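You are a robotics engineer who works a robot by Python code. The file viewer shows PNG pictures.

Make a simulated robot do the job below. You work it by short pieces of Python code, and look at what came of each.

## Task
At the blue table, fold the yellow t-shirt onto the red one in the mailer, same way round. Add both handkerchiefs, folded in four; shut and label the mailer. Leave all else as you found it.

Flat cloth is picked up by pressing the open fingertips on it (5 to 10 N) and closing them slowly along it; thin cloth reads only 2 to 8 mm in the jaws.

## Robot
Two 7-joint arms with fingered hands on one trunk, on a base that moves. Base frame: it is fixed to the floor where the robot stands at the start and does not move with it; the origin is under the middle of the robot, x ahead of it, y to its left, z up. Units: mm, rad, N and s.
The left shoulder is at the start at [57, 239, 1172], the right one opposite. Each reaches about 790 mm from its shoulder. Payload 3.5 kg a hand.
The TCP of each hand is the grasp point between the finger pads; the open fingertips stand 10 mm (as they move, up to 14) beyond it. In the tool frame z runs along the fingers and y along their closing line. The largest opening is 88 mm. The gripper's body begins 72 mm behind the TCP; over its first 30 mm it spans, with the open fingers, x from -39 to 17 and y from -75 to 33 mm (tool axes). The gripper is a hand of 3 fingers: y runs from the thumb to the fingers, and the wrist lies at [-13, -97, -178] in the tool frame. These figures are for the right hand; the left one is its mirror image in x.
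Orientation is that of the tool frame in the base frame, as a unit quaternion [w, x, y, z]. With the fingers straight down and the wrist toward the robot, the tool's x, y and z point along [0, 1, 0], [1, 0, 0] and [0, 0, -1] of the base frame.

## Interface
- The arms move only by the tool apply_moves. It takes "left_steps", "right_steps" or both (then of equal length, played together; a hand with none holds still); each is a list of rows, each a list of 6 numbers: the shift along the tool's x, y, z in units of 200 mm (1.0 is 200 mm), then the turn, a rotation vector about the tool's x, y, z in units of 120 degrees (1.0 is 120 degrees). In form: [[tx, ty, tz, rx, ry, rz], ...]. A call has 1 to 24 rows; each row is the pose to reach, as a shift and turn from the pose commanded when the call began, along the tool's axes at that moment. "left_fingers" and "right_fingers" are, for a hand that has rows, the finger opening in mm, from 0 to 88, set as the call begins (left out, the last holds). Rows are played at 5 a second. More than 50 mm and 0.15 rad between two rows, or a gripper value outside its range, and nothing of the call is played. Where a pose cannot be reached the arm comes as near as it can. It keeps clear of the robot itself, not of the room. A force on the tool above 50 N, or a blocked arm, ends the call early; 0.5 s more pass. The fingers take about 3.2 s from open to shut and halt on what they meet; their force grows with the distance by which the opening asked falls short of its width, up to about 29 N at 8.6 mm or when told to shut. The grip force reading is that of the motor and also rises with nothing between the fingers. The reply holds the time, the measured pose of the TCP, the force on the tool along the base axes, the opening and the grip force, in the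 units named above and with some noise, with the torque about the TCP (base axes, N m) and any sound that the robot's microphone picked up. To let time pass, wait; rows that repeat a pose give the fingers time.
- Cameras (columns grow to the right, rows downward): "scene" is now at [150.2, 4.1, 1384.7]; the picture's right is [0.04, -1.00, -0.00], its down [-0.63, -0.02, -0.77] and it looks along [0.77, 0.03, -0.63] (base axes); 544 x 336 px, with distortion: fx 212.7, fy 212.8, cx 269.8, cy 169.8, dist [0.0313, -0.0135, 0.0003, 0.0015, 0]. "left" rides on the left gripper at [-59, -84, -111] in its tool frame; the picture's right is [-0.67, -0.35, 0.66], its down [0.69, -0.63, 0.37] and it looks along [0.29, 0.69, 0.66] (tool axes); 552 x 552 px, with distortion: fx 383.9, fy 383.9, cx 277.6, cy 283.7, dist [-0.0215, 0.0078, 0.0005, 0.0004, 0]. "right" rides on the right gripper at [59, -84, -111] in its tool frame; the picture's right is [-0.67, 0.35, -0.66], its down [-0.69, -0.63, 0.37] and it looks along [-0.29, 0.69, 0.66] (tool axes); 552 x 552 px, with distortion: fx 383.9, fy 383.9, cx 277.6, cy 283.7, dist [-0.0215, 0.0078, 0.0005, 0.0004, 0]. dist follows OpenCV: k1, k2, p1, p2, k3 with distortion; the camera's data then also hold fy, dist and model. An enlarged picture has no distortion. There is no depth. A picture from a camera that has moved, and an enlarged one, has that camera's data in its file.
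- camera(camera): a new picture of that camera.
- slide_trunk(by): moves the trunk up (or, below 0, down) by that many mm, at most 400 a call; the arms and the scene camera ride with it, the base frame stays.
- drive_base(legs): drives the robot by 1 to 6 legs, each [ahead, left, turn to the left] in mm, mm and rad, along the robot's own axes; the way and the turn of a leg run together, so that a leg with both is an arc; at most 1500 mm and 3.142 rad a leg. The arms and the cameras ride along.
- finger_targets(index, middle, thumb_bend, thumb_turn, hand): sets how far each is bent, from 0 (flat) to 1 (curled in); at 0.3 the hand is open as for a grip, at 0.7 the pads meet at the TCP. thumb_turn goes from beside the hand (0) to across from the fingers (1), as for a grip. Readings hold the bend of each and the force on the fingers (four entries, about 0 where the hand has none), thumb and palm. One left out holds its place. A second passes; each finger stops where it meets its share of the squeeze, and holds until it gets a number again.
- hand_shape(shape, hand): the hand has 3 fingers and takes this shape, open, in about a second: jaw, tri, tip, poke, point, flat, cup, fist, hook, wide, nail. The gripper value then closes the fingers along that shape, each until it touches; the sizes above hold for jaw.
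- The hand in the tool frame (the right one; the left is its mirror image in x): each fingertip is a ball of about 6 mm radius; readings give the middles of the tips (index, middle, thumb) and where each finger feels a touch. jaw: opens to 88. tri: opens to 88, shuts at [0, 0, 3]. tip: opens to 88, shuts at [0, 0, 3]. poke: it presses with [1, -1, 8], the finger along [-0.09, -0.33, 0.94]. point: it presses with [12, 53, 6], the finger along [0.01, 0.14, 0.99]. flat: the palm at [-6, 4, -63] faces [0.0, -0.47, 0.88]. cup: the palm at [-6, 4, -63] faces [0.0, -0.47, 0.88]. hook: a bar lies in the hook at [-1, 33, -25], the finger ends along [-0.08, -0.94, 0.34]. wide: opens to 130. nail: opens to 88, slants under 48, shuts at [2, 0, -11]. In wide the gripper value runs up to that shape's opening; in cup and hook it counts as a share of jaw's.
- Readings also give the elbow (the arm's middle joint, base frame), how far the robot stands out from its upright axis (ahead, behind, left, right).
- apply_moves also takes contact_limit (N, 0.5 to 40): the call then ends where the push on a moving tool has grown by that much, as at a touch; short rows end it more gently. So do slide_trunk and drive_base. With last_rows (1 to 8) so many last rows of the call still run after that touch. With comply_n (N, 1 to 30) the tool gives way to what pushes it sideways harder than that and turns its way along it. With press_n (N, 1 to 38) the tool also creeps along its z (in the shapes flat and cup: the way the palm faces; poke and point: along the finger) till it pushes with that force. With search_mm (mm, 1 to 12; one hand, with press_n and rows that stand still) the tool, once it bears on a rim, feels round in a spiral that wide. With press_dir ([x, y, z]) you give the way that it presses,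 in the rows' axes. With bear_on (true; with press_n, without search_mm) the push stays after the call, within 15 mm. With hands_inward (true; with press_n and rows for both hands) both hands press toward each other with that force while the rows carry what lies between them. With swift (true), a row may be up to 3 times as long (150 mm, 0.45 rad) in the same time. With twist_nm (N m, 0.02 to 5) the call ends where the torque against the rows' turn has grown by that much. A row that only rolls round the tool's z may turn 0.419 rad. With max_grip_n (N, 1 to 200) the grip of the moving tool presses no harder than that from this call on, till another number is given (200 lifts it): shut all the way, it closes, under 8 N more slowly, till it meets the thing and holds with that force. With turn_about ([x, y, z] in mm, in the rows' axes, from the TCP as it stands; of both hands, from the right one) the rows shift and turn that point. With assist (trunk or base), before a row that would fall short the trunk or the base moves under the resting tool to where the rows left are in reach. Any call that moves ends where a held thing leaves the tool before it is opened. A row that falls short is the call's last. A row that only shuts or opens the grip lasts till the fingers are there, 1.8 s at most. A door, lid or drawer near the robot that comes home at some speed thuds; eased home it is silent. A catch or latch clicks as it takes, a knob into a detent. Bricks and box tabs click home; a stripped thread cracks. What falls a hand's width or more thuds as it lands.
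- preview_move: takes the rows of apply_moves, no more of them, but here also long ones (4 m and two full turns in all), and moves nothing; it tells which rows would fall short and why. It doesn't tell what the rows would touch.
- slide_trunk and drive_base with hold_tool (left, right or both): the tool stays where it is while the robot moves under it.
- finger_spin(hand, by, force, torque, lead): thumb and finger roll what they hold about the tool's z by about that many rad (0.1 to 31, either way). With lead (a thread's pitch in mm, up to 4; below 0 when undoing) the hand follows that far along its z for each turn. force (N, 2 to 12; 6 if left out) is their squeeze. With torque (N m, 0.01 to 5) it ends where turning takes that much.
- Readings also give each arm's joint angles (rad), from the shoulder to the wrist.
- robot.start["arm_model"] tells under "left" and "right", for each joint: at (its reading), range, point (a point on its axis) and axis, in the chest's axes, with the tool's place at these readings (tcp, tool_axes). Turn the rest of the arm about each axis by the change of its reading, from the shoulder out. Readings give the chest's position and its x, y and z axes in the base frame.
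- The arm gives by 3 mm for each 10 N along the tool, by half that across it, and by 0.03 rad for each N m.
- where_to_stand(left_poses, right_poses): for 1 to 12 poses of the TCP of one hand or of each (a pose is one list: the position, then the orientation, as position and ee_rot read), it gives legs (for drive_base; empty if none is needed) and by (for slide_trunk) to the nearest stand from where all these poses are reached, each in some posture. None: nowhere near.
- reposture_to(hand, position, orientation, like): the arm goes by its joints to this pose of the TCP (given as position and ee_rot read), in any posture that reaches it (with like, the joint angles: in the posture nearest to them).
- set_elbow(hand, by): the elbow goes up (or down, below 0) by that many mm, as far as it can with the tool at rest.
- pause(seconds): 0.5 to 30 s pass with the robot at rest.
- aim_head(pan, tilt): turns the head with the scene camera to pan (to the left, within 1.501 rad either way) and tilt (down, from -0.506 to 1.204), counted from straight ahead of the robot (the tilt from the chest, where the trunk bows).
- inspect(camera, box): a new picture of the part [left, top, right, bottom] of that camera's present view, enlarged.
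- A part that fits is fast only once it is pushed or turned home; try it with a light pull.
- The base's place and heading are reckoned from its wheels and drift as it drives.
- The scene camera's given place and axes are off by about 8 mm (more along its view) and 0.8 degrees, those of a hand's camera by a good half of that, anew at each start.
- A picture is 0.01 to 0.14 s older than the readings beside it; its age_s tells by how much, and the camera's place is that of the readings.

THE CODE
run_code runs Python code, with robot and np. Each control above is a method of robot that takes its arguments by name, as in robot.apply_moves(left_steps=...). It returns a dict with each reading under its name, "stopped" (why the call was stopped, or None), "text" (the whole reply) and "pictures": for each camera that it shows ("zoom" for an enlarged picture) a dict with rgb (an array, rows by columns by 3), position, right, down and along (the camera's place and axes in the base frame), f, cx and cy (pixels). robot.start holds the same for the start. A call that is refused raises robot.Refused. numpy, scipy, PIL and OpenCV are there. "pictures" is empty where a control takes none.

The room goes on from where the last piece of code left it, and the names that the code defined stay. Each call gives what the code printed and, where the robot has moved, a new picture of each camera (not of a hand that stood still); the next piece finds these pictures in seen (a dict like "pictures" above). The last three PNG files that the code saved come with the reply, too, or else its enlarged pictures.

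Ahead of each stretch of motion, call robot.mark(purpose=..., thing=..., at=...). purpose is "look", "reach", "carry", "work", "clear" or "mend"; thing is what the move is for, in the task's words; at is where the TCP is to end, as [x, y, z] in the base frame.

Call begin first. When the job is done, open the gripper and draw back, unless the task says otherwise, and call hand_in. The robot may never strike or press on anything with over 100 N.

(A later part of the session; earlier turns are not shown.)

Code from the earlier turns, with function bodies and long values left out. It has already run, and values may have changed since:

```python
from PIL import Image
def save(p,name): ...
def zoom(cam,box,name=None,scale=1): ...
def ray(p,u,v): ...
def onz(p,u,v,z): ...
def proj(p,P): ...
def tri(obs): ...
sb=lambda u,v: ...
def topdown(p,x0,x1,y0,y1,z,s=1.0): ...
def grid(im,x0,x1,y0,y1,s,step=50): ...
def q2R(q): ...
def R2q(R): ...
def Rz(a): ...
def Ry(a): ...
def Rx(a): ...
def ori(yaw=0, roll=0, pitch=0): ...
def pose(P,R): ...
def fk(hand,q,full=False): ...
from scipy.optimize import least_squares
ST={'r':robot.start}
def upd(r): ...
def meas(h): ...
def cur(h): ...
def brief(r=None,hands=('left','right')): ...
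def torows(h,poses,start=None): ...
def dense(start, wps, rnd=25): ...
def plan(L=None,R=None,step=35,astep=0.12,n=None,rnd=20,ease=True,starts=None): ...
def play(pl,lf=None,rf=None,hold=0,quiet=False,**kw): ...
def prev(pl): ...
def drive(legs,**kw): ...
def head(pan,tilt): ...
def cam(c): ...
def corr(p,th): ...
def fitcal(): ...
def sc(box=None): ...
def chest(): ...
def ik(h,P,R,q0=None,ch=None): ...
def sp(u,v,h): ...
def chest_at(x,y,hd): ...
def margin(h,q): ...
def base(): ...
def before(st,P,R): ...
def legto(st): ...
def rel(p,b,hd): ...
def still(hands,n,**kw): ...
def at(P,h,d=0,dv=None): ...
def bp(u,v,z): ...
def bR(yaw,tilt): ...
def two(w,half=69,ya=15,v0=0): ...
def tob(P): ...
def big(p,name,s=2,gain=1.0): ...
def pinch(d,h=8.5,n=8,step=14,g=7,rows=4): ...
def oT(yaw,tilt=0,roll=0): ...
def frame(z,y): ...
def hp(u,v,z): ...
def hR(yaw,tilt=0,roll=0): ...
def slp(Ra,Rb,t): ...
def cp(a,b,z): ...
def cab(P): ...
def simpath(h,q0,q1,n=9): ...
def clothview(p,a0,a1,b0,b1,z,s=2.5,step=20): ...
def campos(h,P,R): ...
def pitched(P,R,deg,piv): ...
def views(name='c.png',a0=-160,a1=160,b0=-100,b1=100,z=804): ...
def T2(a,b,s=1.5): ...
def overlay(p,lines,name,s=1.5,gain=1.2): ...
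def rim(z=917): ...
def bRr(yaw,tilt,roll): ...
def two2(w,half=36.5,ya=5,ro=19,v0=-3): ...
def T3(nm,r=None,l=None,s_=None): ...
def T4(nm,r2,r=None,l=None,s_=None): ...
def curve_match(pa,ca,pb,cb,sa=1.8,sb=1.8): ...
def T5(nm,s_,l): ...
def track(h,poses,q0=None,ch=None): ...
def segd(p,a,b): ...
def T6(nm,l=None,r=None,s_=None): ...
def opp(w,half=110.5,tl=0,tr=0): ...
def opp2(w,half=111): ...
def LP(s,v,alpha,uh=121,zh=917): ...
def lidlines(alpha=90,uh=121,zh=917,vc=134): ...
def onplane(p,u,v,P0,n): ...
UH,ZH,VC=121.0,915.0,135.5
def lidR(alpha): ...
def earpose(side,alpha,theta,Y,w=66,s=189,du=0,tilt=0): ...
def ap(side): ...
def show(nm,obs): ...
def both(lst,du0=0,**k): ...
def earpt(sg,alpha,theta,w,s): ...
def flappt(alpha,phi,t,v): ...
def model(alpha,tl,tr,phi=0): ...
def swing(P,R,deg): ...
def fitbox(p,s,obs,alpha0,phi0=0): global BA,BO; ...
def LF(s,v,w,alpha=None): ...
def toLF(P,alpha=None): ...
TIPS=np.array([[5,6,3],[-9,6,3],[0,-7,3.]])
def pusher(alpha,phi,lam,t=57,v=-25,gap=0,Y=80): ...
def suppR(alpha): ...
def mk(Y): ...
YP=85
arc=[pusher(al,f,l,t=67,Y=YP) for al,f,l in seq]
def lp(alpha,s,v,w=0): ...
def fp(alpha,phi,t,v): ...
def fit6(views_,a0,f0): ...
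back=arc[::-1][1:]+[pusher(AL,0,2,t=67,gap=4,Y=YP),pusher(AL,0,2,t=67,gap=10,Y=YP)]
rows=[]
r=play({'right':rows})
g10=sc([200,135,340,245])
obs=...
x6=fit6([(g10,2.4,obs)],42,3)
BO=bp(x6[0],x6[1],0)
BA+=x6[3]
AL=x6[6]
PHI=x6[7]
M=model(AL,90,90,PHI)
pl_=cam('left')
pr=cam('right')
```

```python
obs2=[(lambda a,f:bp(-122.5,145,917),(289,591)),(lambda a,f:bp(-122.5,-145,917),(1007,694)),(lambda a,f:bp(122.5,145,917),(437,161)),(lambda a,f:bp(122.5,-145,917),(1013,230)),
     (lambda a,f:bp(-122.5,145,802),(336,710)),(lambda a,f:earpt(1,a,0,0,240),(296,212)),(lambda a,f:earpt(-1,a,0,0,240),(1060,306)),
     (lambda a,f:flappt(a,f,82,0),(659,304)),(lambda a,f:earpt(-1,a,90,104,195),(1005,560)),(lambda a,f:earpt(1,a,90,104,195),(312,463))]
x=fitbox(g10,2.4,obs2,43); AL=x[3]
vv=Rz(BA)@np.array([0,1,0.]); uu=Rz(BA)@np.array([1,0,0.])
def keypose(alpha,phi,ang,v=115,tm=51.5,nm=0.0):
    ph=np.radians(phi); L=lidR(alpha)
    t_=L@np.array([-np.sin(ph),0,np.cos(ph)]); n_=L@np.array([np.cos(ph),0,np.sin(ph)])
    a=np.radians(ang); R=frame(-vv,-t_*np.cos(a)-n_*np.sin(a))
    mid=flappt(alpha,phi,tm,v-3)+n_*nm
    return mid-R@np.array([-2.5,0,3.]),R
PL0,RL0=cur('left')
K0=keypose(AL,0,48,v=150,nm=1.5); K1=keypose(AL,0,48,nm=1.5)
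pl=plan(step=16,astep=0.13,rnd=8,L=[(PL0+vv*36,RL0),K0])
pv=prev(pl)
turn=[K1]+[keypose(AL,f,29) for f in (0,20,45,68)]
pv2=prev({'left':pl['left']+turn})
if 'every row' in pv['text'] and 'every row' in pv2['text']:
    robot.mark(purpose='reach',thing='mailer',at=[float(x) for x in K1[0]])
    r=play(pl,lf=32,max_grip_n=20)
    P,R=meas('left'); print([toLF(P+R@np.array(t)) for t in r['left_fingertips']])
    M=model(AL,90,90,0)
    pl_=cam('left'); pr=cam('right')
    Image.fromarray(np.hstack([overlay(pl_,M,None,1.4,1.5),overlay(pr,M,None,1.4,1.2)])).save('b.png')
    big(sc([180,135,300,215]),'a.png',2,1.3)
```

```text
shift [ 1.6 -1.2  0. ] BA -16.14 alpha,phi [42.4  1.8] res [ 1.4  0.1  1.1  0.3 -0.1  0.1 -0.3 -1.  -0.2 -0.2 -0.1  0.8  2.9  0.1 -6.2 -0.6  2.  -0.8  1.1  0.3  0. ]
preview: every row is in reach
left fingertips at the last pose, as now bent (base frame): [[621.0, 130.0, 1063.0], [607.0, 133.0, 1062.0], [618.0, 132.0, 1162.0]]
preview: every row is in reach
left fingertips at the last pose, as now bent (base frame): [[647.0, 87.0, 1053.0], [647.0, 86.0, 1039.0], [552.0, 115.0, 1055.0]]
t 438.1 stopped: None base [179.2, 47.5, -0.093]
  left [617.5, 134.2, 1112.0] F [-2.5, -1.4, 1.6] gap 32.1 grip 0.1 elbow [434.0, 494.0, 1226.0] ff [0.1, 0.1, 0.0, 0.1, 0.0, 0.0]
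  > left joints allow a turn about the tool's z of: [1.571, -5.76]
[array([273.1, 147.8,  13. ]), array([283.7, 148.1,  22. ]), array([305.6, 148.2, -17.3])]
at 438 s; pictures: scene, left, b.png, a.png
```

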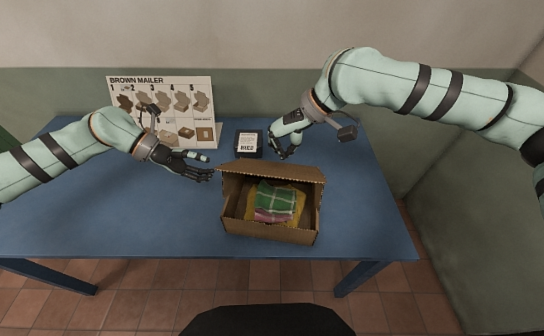

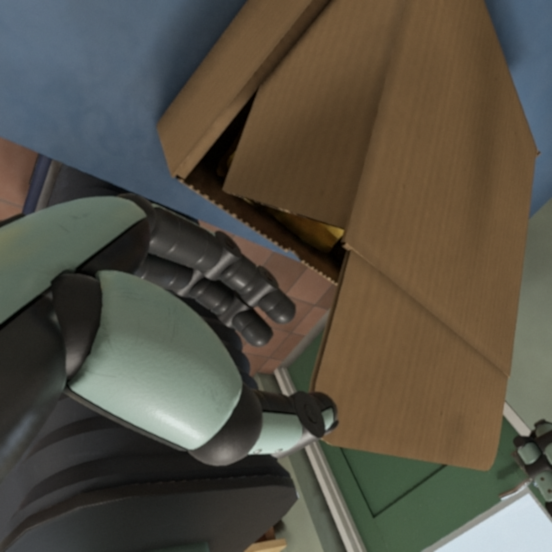

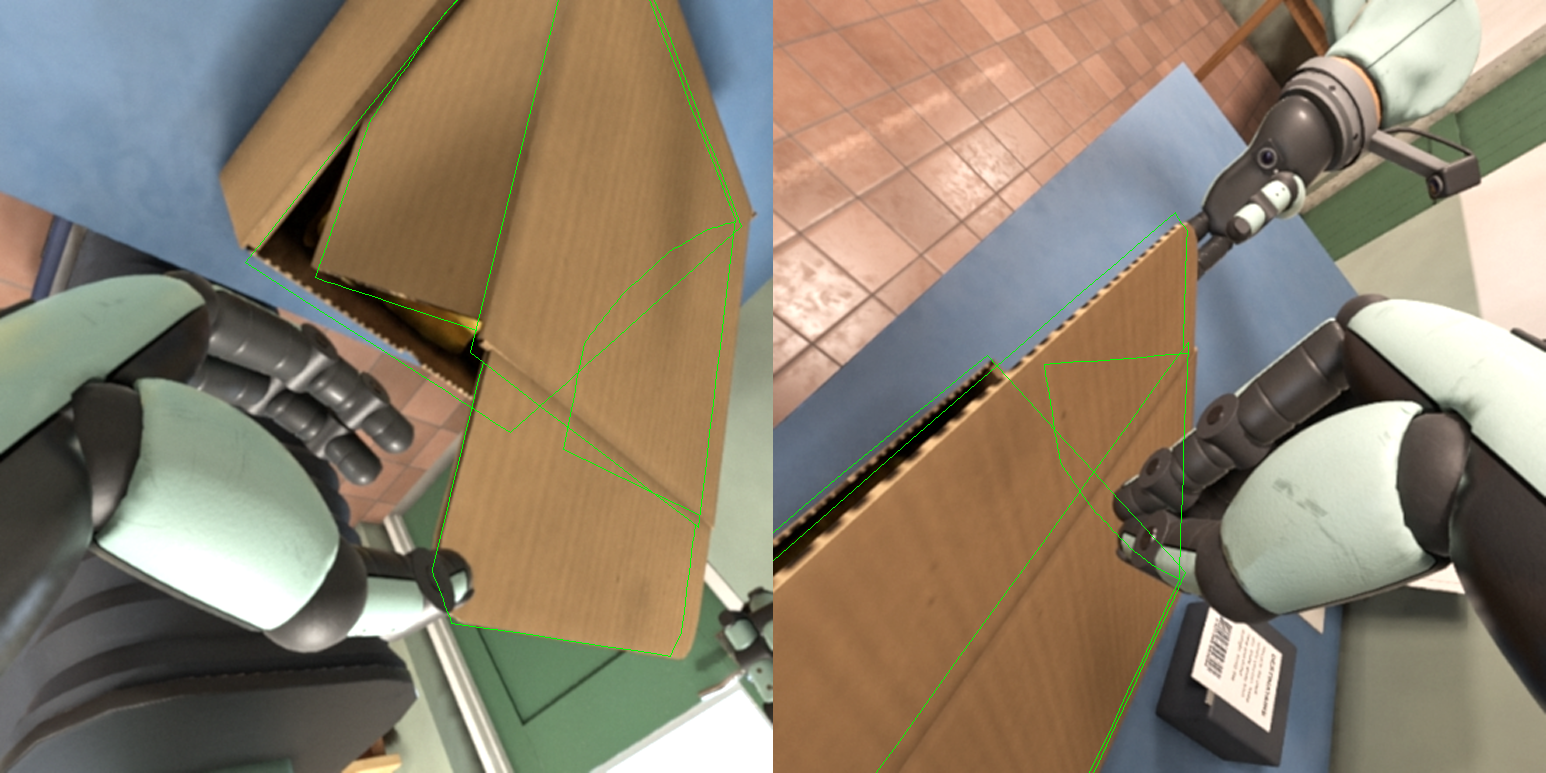

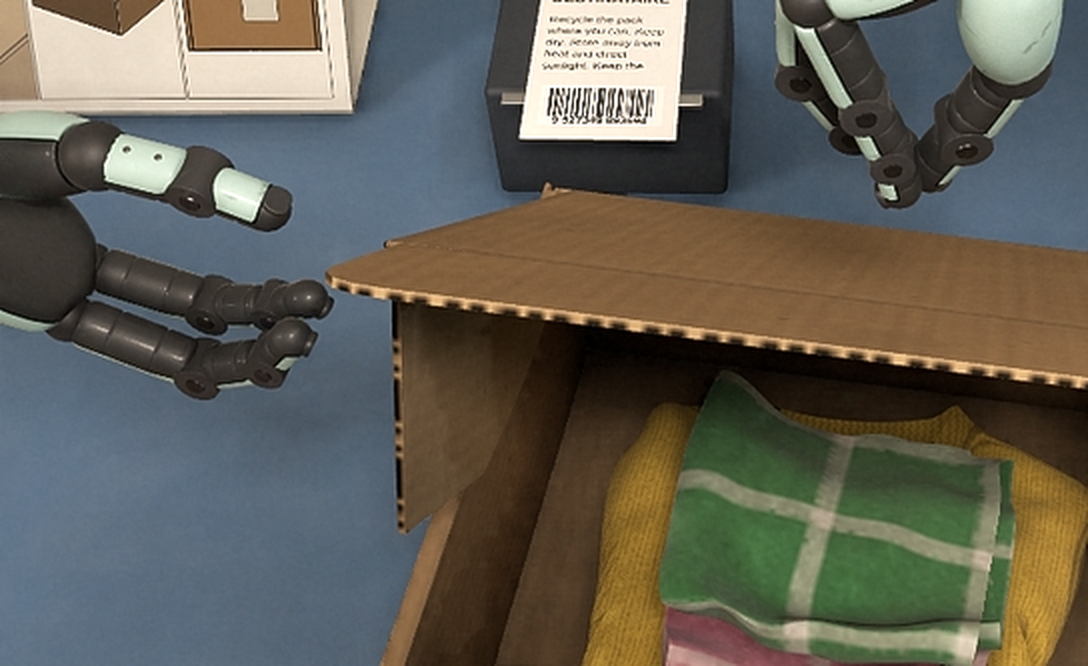

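```python
AL=42.8
Lr=[keypose(AL,0,48,v=v,nm=0.5) for v in (143,132,121,115)]+[keypose(AL,0,a,nm=0.3) for a in (42,35,29)]
fs=[3,8,14,21,28,35,42,49,56,62,66,68]
Lr+=[keypose(AL,f,29-5*min(1,f/20)) for f in fs]
PR0,RR0=cur('right')
first=pusher(AL,0,4,t=60,v=0,gap=26,Y=YP)
Rr=[(PR0+(first[0]-PR0)*k,slp(RR0,first[1],k)) for k in np.linspace(0,1,8)[1:]]
Rr+=[pusher(AL,f*0.9,4+f*0.22,t=60,v=0,gap=26-17*f/68,Y=YP) for f in fs]
pl={'left':Lr,'right':Rr}
pv=prev(pl)
if 'every row' in pv['text']:
    robot.mark(purpose='work',thing='mailer',at=[float(x) for x in Lr[-1][0]])
    r=play(pl)
    P,R=meas('left'); print([toLF(P+R@np.array(t)) for t in r['left_fingertips']],r['left_fingertips'])
    M=model(AL,90,90,65)
    pl_=cam('left'); pr=cam('right')
    Image.fromarray(np.hstack([overlay(pl_,M,None,1.4,1.5),overlay(pr,M,None,1.4,1.2)])).save('b.png')
    g10=sc([195,135,345,255]); overlay(g10,M,'a.png',2.4,1.3)
```

```text
preview: left hand would fall short: row 18, 19 (row 18: joint 7 at its end (1 is at the shoulder); short by 3.0 mm and 0.07 rad; another posture of the arm reaches the last pose; with assist the robot looks for a place from which the rows are in reach)
left fingertips at the last pose, as now bent (base frame): [[622.0, 93.0, 1058.0], [622.0, 93.0, 1044.0], [580.0, 105.0, 1052.0]]
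right fingertips at the last pose, as now bent (base frame): [[548.0, -2.0, 1072.0], [561.0, -6.0, 1076.0], [552.0, -11.0, 1075.0]]
at 438 s; pictures: scene
```

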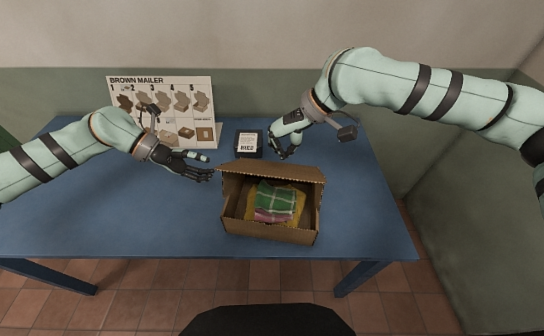

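```python
import inspect as _i
pS=sc([150,90,400,300]); overlay(pS,model(AL,95,95,0),'a.png',s=1.5,gain=1.1)
pL=cam('left'); overlay(pL,model(AL,95,95,0),'b.png',s=1.5,gain=1.2)
pR=cam('right'); overlay(pR,model(AL,95,95,0),'c.png',s=1.5,gain=1.2)
brief()
for (P,R),(P2,R2) in zip(Lr,Rr): print(np.round(P),np.round(P2))
```

```text
t 438.1 stopped: None base [179.2, 47.5, -0.093]
  left [617.5, 134.2, 1112.0] F [-2.5, -1.4, 1.6] gap 32.1 grip 0.1 elbow [434.0, 494.0, 1226.0] ff [0.1, 0.1, 0.0, 0.1, 0.0, 0.0]
  right [598.7, -38.2, 1146.7] F [-0.3, 0.6, 2.1] gap 0.0 grip 3.7 elbow [434.0, -379.0, 1301.0] ff [0.0, 0.1, 0.0, 0.0, 0.0, 0.1]
  > left joints allow a turn about the tool's z of: [1.571, -5.76]
[ 614.  127. 1113.] [ 597.  -36. 1148.]
[ 611.  116. 1113.] [ 596.  -32. 1148.]
[ 608.  106. 1113.] [ 596.  -29. 1149.]
[ 606.  100. 1113.] [ 595.  -26. 1149.]
[ 606.  100. 1113.] [ 595.  -22. 1149.]
[ 606.  100. 1113.] [ 594.  -19. 1150.]
[ 606.  100. 1112.] [ 594.  -16. 1150.]
[ 605.  100. 1110.] [ 590.  -15. 1148.]
[ 602.  101. 1106.] [ 584.  -13. 1145.]
[ 599.  102. 1101.] [ 577.  -11. 1140.]
[ 597.  103. 1095.] [ 570.   -9. 1134.]
[ 595.  103. 1089.] [ 564.   -7. 1127.]
[ 594.  103. 1083.] [ 559.   -6. 1119.]
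[ 594.  103. 1077.] [ 555.   -5. 1111.]
[ 595.  103. 1070.] [ 552.   -4. 1102.]
[ 596.  103. 1064.] [ 550.   -3. 1093.]
[ 598.  102. 1059.] [ 550.   -3. 1085.]
[ 599.  102. 1055.] [ 550.   -3. 1080.]
[ 600.  102. 1054.] [ 550.   -3. 1077.]
at 438 s; pictures: a.png, b.png, c.png
```

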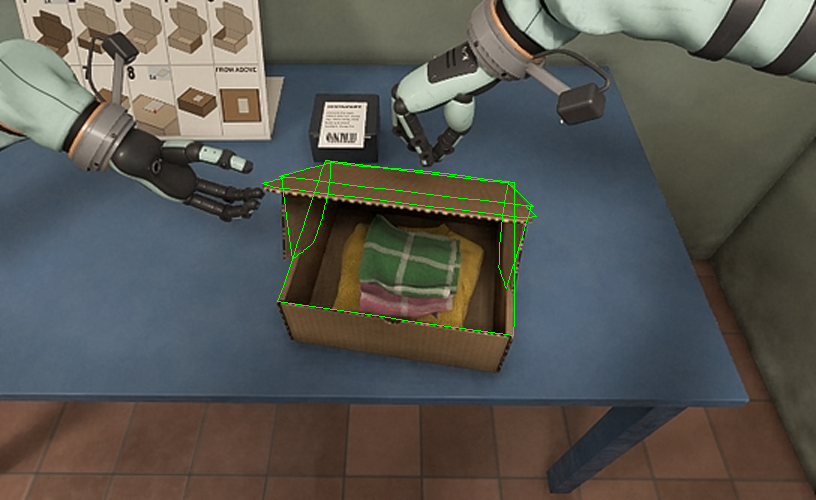

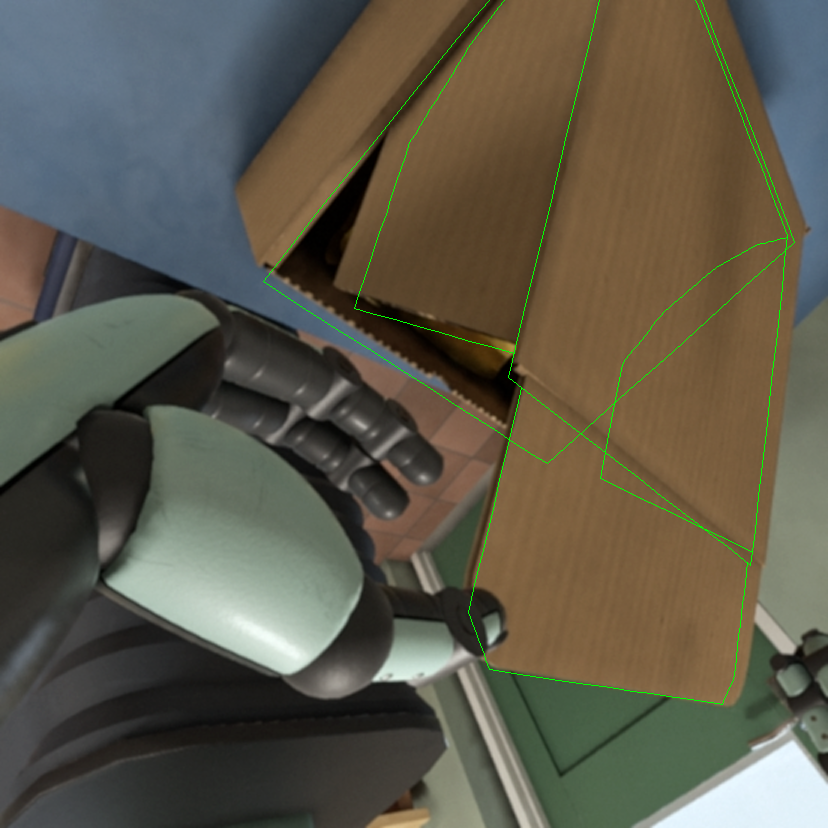

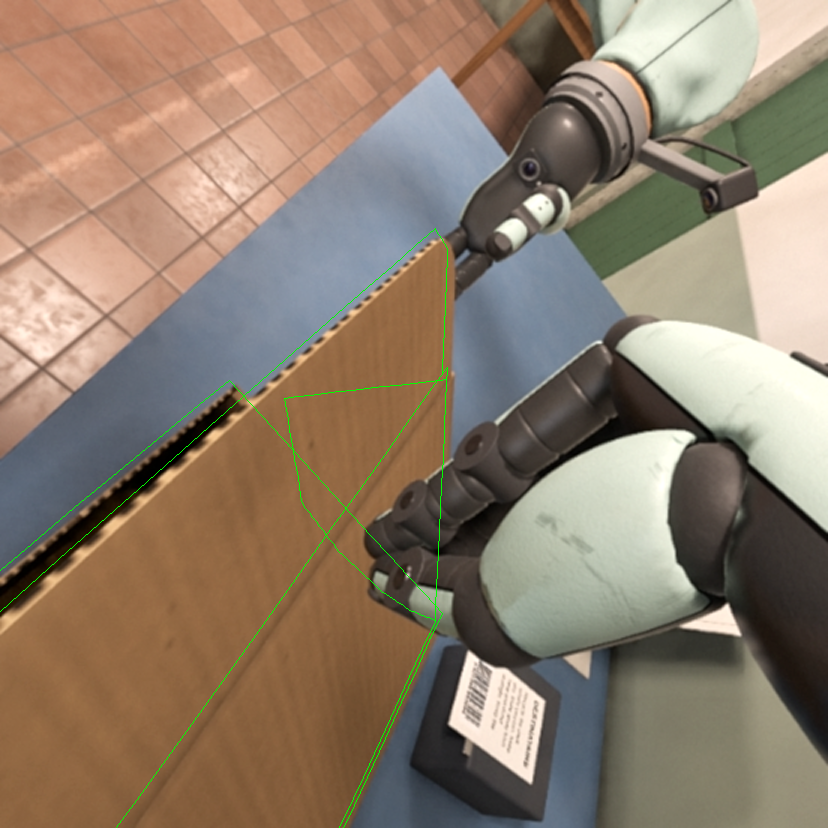

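```python
robot.mark(purpose='work',thing='mailer front flap',at=[float(x) for x in Lr[11][0]])
pl={'left':Lr[:12],'right':Rr[:12]}
pv=prev(pl)
if 'every row' in pv['text']:
    r=play(pl,contact_limit=9)
    pS=sc([150,90,400,300]); overlay(pS,model(AL,95,95,0)[:1]+[rim()],'a.png',s=1.5,gain=1.1)
```

```text
preview: every row is in reach
left fingertips at the last pose, as now bent (base frame): [[616.0, 95.0, 1079.0], [607.0, 97.0, 1068.0], [580.0, 105.0, 1102.0]]
right fingertips at the last pose, as now bent (base frame): [[562.0, -6.0, 1122.0], [575.0, -10.0, 1125.0], [565.0, -15.0, 1125.0]]
t 442.9 stopped: None base [179.2, 47.5, -0.093]
  left [596.9, 103.5, 1088.4] F [-3.4, -1.3, 1.7] gap 32.3 grip 2.0 elbow [370.0, 508.0, 1155.0] ff [6.3, 0.0, 0.1, 0.0, 5.8, 0.1]
  right [566.1, -6.5, 1126.7] F [2.1, 0.6, 2.1] gap 0.0 grip 3.2 elbow [439.0, -372.0, 1300.0] ff [0.0, 0.1, 0.0, 0.1, 0.0, 0.0]
  > left joints allow a turn about the tool's z of: [0.524, -6.283]
  > right joints allow a turn about the tool's z of: [1.571, -2.094]
   left_touch [[-9.5, 29.6, -13.1], None, [-0.1, -21.8, -1.5]]
at 443 s; pictures: scene, right, left, a.png
```

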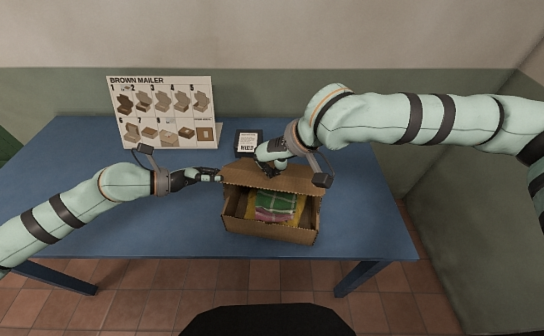

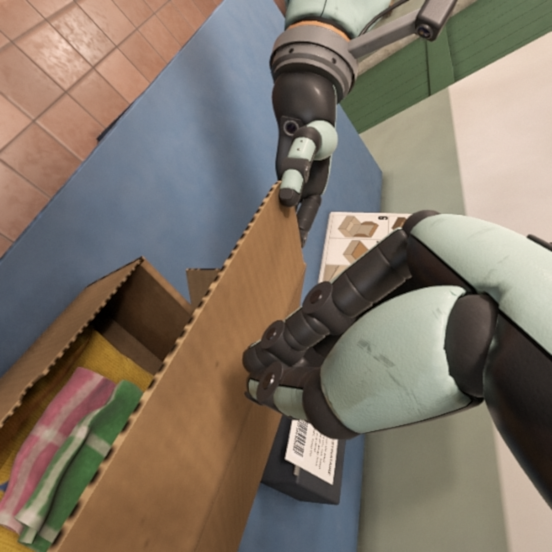

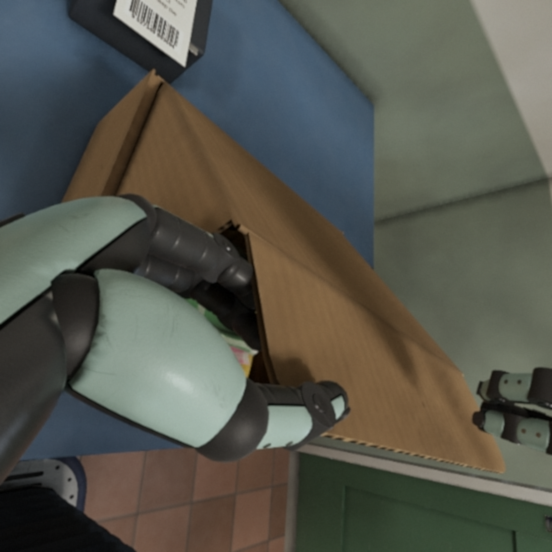

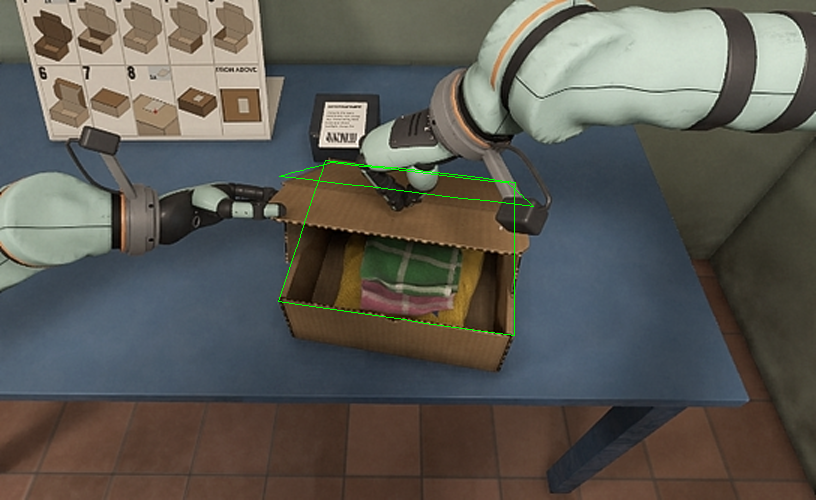

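```python
robot.mark(purpose='work',thing='mailer front flap',at=[float(x) for x in Lr[16][0]])
pl={'left':Lr[12:17],'right':Rr[12:17]}
pv=prev(pl)
if 'every row' in pv['text']:
    r=play(pl,contact_limit=9)
    pS=sc([150,90,400,300]); overlay(pS,model(AL,95,95,55),'a.png',s=1.5,gain=1.1)
    pL=cam('left'); overlay(pL,model(AL,95,95,55),'b.png',s=1.5,gain=1.2)
    pR=cam('right'); overlay(pR,model(AL,95,95,55),'c.png',s=1.5,gain=1.2)
```

```text
preview: every row is in reach
left fingertips at the last pose, as now bent (base frame): [[620.0, 93.0, 1060.0], [617.0, 95.0, 1047.0], [578.0, 106.0, 1065.0]]
right fingertips at the last pose, as now bent (base frame): [[548.0, -2.0, 1080.0], [561.0, -6.0, 1084.0], [550.0, -10.0, 1082.0]]
t 445.8 stopped: None base [179.2, 47.5, -0.093]
  left [599.5, 102.0, 1057.5] F [-3.2, -2.4, 1.9] gap 32.6 grip 1.8 elbow [291.0, 412.0, 1031.0] ff [6.6, 0.0, 0.1, 0.0, 5.9, 0.0]
  right [552.0, -3.6, 1084.3] F [0.6, -1.1, 1.7] gap 0.0 grip 2.8 elbow [438.0, -369.0, 1264.0] ff [0.0, 0.1, 0.0, 0.0, 0.1, 0.0]
  > left joints allow a turn about the tool's z of: [0.0, -6.283]
  > right joints allow a turn about the tool's z of: [1.222, -4.712]
   left_touch [[-8.7, 29.4, -12.2], None, [-1.3, -24.4, -1.3]]
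at 446 s; pictures: scene, right, left, a.png, b.png, c.png
```

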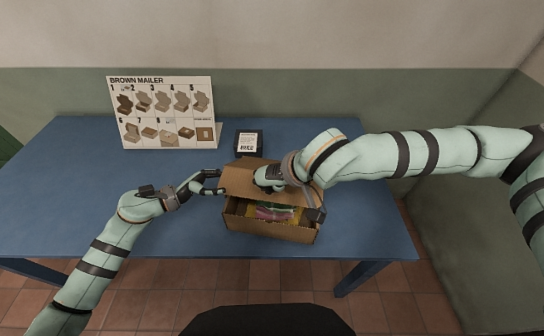

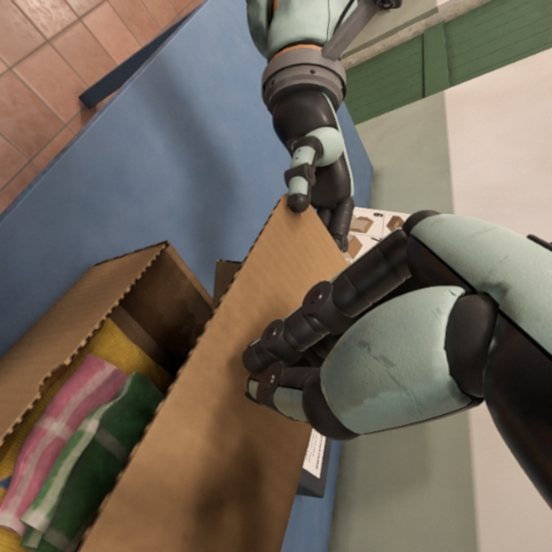

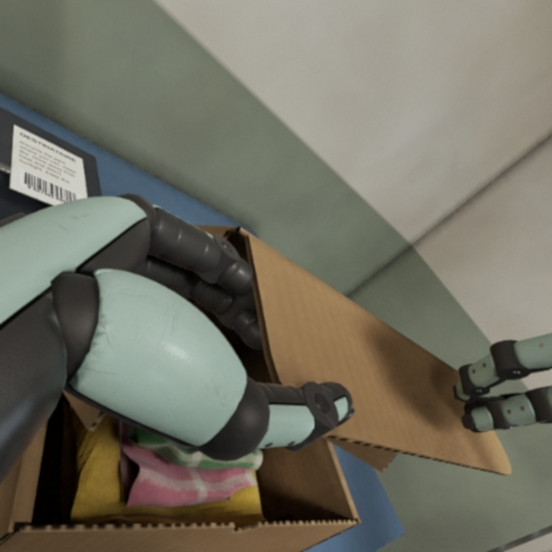

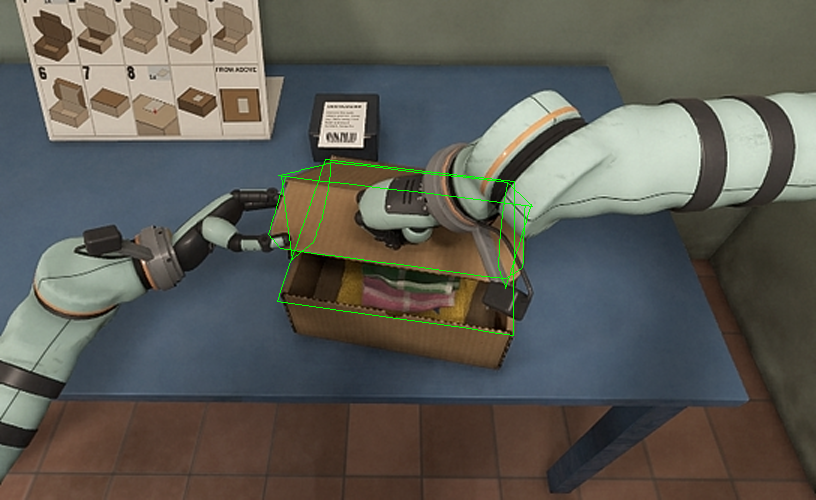

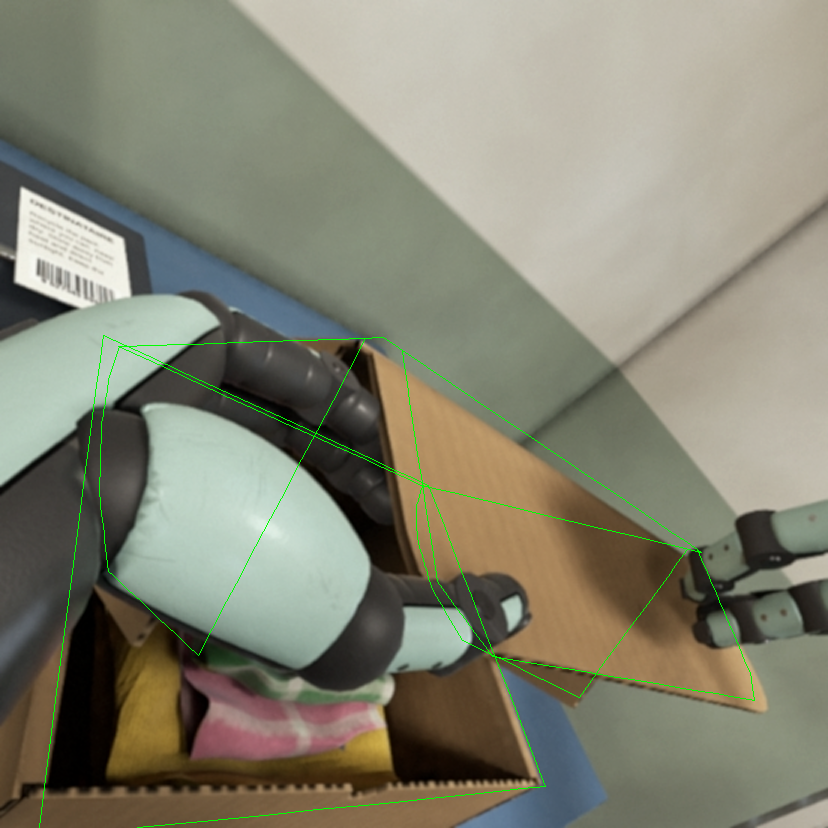

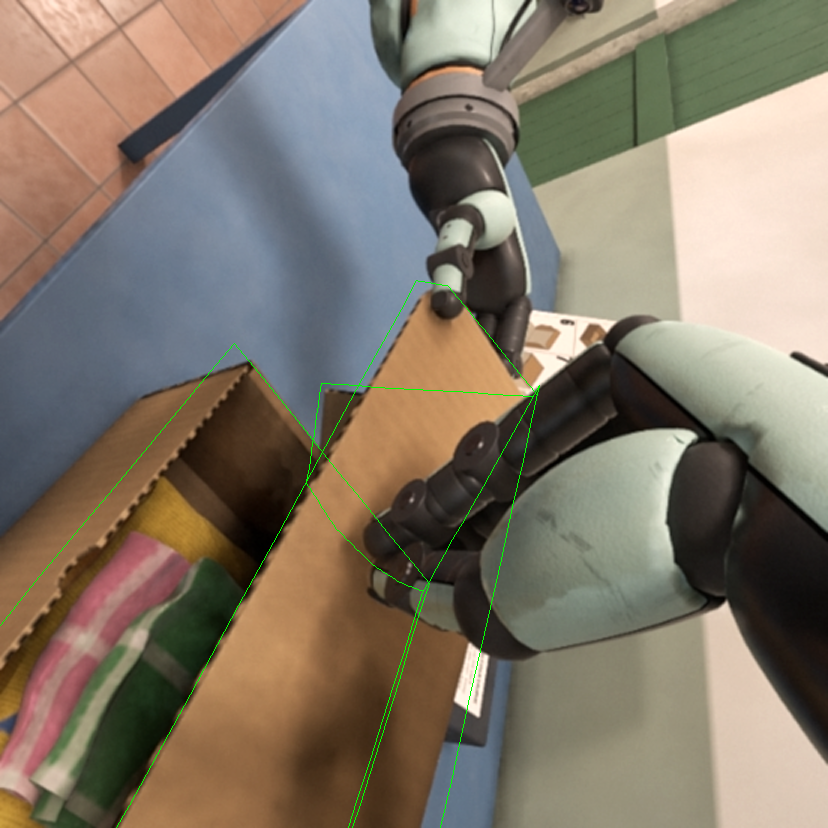

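```python
pS=sc([190,130,350,260]); big(pS,'a.png',s=2,gain=1.3)
big(pR,'b.png',s=2,gain=1.2)
print(np.asarray(pS['rgb']).shape)
```

```text
(333, 544, 3)
at 446 s; pictures: a.png, b.png
```

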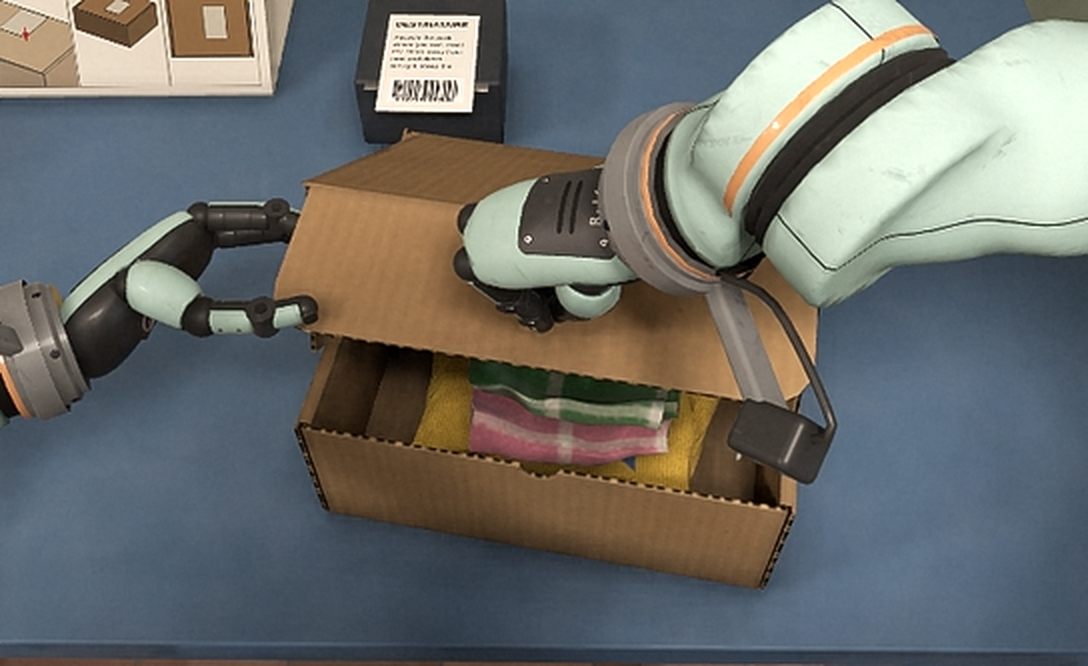

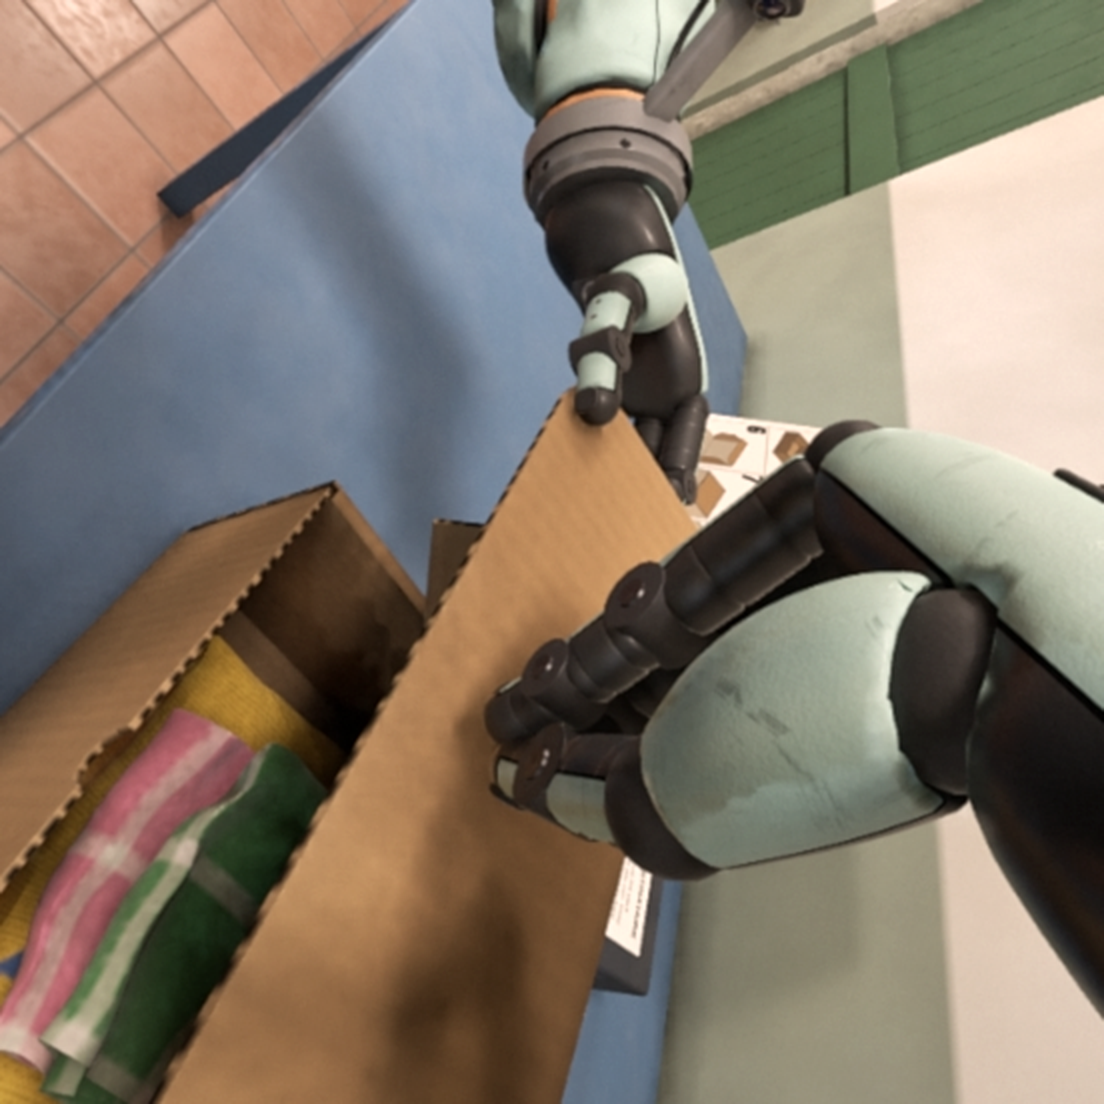

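```python
def fl(t,v): return lambda a,f: tob(flappt(a,f,t,v))
def fx(u,v,z): return lambda a,f: np.array([u,v,z],float)
def er(sg,w,s,th=95): return lambda a,f: tob(earpt(sg,a,th,w,s))
print(tob(bp(1,2,3)))
obsS=[(fx(-122.5,145,917),(298,424)),(fx(-122.5,-145,917),(795,507)),(fx(-122.5,145,802),(325,510)),(fx(-122.5,-145,802),(763,589)),(fl(0,128),(308,186)),(fx(122.5,145,917),(405,131))]
obsR=[(fx(-122.5,145,917),(334,483)),(fx(-122.5,145,802),(186,531)),(fl(82,112),(562,398))]
x=fit6([(pS,2,obsS),(pR,2,obsR)],43,55)
```

```text
[1. 2. 3.]
[ 8.4 -3.2 -4.4 -1.9 -0.4  1.3 39.4 45.3] [-1.4 -2.  -1.6 -1.1 -0.3 -0.6 -1.  -0.7  3.2 -3.   0.6  0.7 -0.3  1.2 -3.1 -0.2 -1.1 -2.5]
bottom corners z [np.float64(799.4), np.float64(801.4), np.float64(793.7), np.float64(795.8)]
at 446 s; pictures: none, as the robot has not moved
```

```python
def fit3(views_,a0,f0,apply=True):
    global BO,BA
    B0,A0=BO.copy(),BA
    def res(x):
        global BO,BA
        BO=B0+np.array([x[0],x[1],0]); BA=A0+x[2]
        o=[]
        for p,s,wt,obs in views_:
            for f,uv in obs:
                q=f(x[3],x[4]); o.append(wt*(proj(p,bp(*q)[None])[0]-(np.array(uv)+.5)/s+.5))
        return np.concatenate(o+[[0.02*(x[3]-a0),0.02*(x[4]-f0)]])
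    o=least_squares(res,[0,0,0,a0,f0]); res(o.x)
    print('shift',np.round(Rz(-A0)@np.array([o.x[0],o.x[1],0]),1),'BO',np.round(BO,1),'BA',round(BA,2),'alpha,phi',np.round(o.x[3:],1),'res',np.round(o.fun,1))
    if not apply: BO,BA=B0,A0
    return o.x
obsR=[(fx(-122.5,145,917),(334,483)),(fx(-122.5,145,802),(186,531)),(fl(82,112),(562,398)),(er(1,104,195),(434,519))]
obsS2=obsS+[(fl(82,-112),(792,399))]
x=fit3([(pS,2,0.5,obsS2),(pR,2,1,obsR)],42,50)
overlay(pS,model(x[3],95,95,x[4]),'a.png',s=1.5,gain=1.1)
overlay(pL,model(x[3],95,95,x[4]),'b.png',s=1.5,gain=1.2)
overlay(pR,model(x[3],95,95,x[4]),'c.png',s=1.5,gain=1.2)
print(ST['r']['left_joints'] if 'left_joints' in ST['r'] else [k for k in ST['r']])
```

```text
shift [ 8.2 -2.3  0. ] BO [672.9 -41.4   0. ] BA -17.73 alpha,phi [41.4 52.8] res [-1.2 -0.1 -0.5  0.3 -0.5 -0.4 -0.5 -0.7  1.2 -4.2 -0.6 -0.7 -4.7 -1.  -1.2 -2.5 -2.3 -1.6 -0.8 -1.7  0.1  7.  -0.   0.1]
['stopped', 'text', 't', 'left_position', 'left_ee_rot', 'left_ft_force', 'left_wrist_torque', 'left_finger_gap', 'left_gripper_force', 'left_shape', 'left_bend', 'left_finger forces', 'left_fingertips', 'left_touch', 'left_joint angles', 'left_elbow', 'right_position', 'right_ee_rot', 'right_ft_force', 'right_wrist_torque', 'right_finger_gap', 'right_gripper_force', 'right_shape', 'right_bend', 'right_finger forces', 'right_fingertips', 'right_joint angles', 'right_elbow', "left joints allow a turn about the tool's z of", "right joints allow a turn about the tool's z of", 'trunk travel left (down, up)', 'robot x, y, heading', 'stands out', 'chest position', 'chest axes', 'head pan, tilt', 'pictures']
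at 446 s; pictures: a.png, b.png, c.png
```

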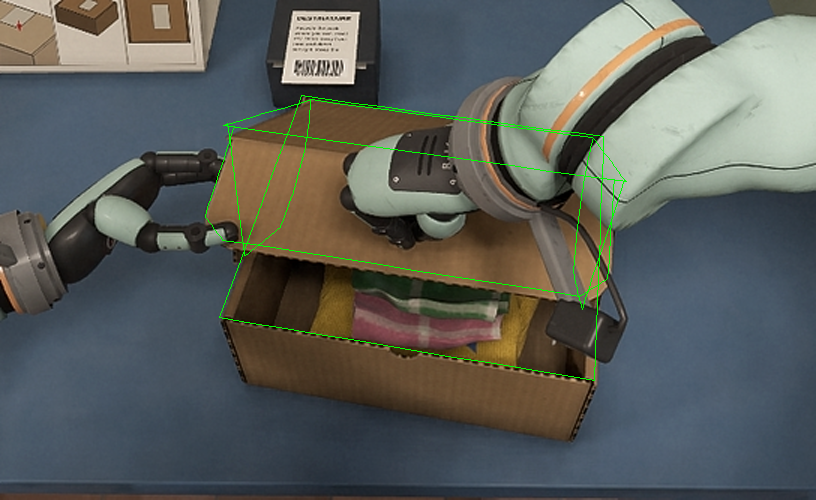

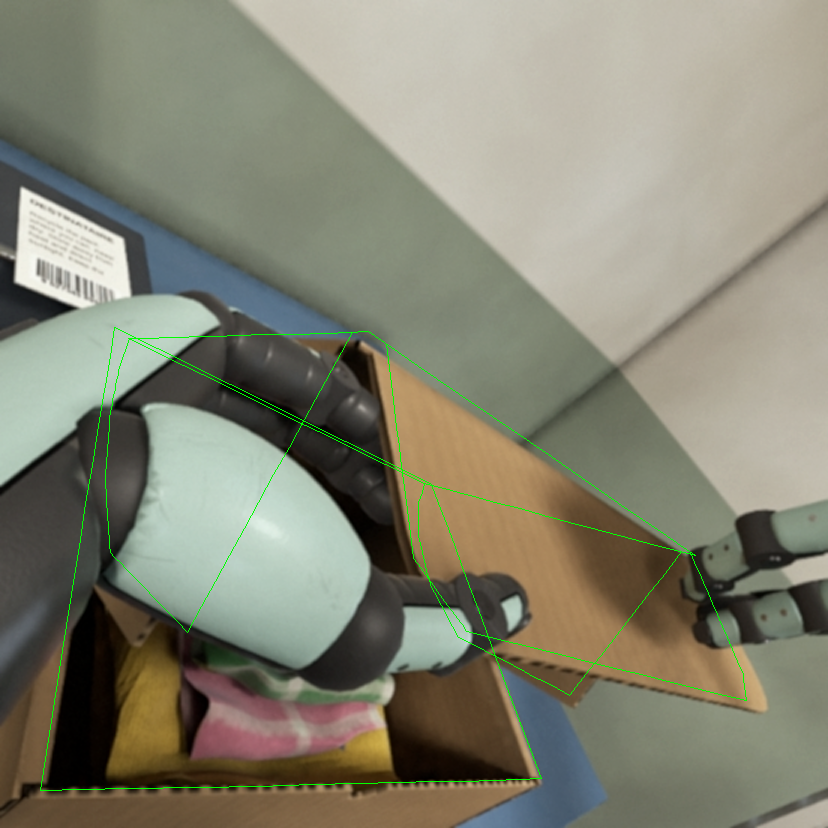

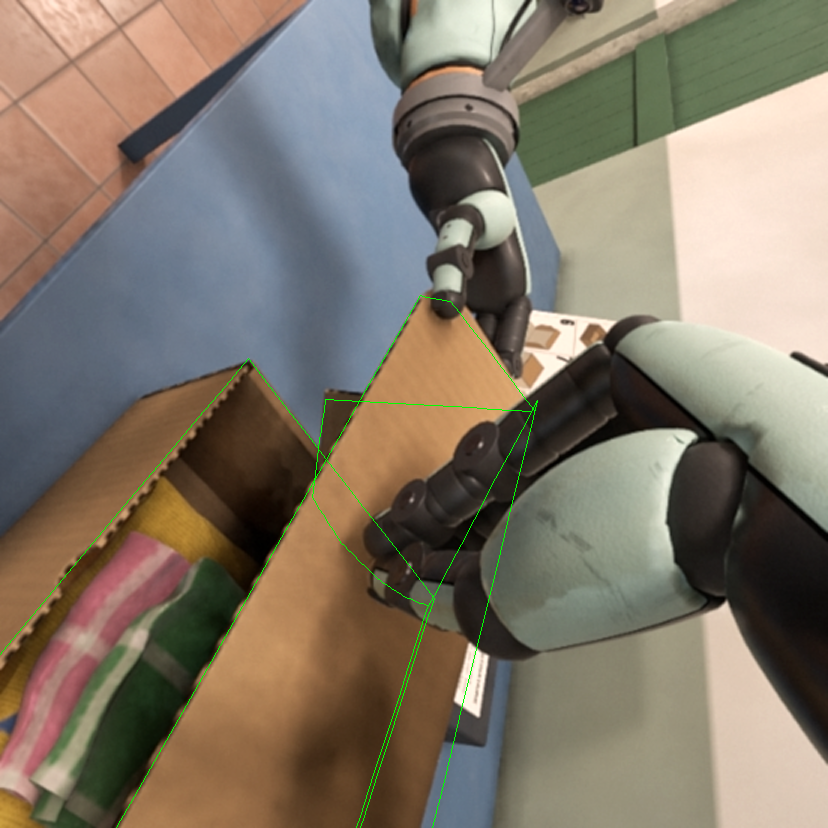

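```python
AL=41.6; PH=52.5
def toFlap(P,alpha,phi):
    ph=np.radians(phi); L=lidR(alpha)
    t_=L@np.array([-np.sin(ph),0,np.cos(ph)]); n_=L@np.array([np.cos(ph),0,np.sin(ph)])
    d=np.array(P)-flappt(alpha,phi,0,0)
    return np.array([d@t_,d@(Rz(BA)@np.array([0,1,0])),d@n_])
for h in ('left','right'):
    print(h,[np.round(toFlap(p,AL,PH),1) for p in ST['r'][h+'_fingertips']])
    print(ST['r'][h+'_joint angles'])
Pl,Rl=meas('left')
for tpt in ST['r']['left_touch']:
    if tpt is not None: print('touch',np.round(toFlap(Pl+Rl@np.array(tpt),AL,PH),1))
print(uu,vv,Rz(BA)[:,0])
print([j['range'] for j in robot.start['arm_model']['left']['joints']] if 'joints' in robot.start['arm_model']['left'] else robot.start['arm_model']['left'])
print(TIPS)
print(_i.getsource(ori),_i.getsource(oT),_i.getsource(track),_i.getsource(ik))
```

```text
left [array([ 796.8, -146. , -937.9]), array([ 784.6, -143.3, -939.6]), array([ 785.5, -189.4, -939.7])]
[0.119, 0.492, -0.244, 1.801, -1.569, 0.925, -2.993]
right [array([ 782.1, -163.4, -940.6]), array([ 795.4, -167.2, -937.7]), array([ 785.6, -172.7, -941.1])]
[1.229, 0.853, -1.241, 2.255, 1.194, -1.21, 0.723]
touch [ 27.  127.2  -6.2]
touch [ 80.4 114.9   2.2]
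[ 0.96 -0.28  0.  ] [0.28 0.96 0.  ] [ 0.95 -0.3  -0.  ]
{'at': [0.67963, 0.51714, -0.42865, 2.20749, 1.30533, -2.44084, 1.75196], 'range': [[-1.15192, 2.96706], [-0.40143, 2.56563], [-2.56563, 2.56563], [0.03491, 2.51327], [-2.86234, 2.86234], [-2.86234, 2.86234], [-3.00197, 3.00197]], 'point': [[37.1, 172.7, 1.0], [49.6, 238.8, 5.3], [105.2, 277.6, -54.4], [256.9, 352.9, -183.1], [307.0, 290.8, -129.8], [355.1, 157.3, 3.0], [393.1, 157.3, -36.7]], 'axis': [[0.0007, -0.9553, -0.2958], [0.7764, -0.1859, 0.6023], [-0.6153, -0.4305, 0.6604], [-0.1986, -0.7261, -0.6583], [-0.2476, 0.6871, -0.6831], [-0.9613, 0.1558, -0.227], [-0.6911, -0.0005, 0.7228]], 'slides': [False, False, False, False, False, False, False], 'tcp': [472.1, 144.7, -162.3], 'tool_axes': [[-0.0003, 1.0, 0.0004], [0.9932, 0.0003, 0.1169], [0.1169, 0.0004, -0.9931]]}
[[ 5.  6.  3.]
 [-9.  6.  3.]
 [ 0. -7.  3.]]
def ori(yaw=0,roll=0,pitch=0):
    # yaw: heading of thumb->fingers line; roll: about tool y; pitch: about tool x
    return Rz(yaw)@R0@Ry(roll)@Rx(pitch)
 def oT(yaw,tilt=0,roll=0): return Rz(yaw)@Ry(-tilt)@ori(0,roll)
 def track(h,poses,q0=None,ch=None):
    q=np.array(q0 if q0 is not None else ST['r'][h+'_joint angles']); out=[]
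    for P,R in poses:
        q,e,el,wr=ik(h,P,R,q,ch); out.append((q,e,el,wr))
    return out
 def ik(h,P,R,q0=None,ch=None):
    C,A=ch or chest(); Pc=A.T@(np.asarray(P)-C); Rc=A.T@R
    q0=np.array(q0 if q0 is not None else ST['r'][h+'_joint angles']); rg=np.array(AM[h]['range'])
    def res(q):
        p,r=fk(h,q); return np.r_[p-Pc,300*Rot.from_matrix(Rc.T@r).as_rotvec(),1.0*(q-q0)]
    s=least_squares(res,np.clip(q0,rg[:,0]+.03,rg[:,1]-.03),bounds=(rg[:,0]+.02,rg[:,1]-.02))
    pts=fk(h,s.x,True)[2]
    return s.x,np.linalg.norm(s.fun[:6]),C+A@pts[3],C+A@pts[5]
at 446 s; pictures: none, as the robot has not moved
```

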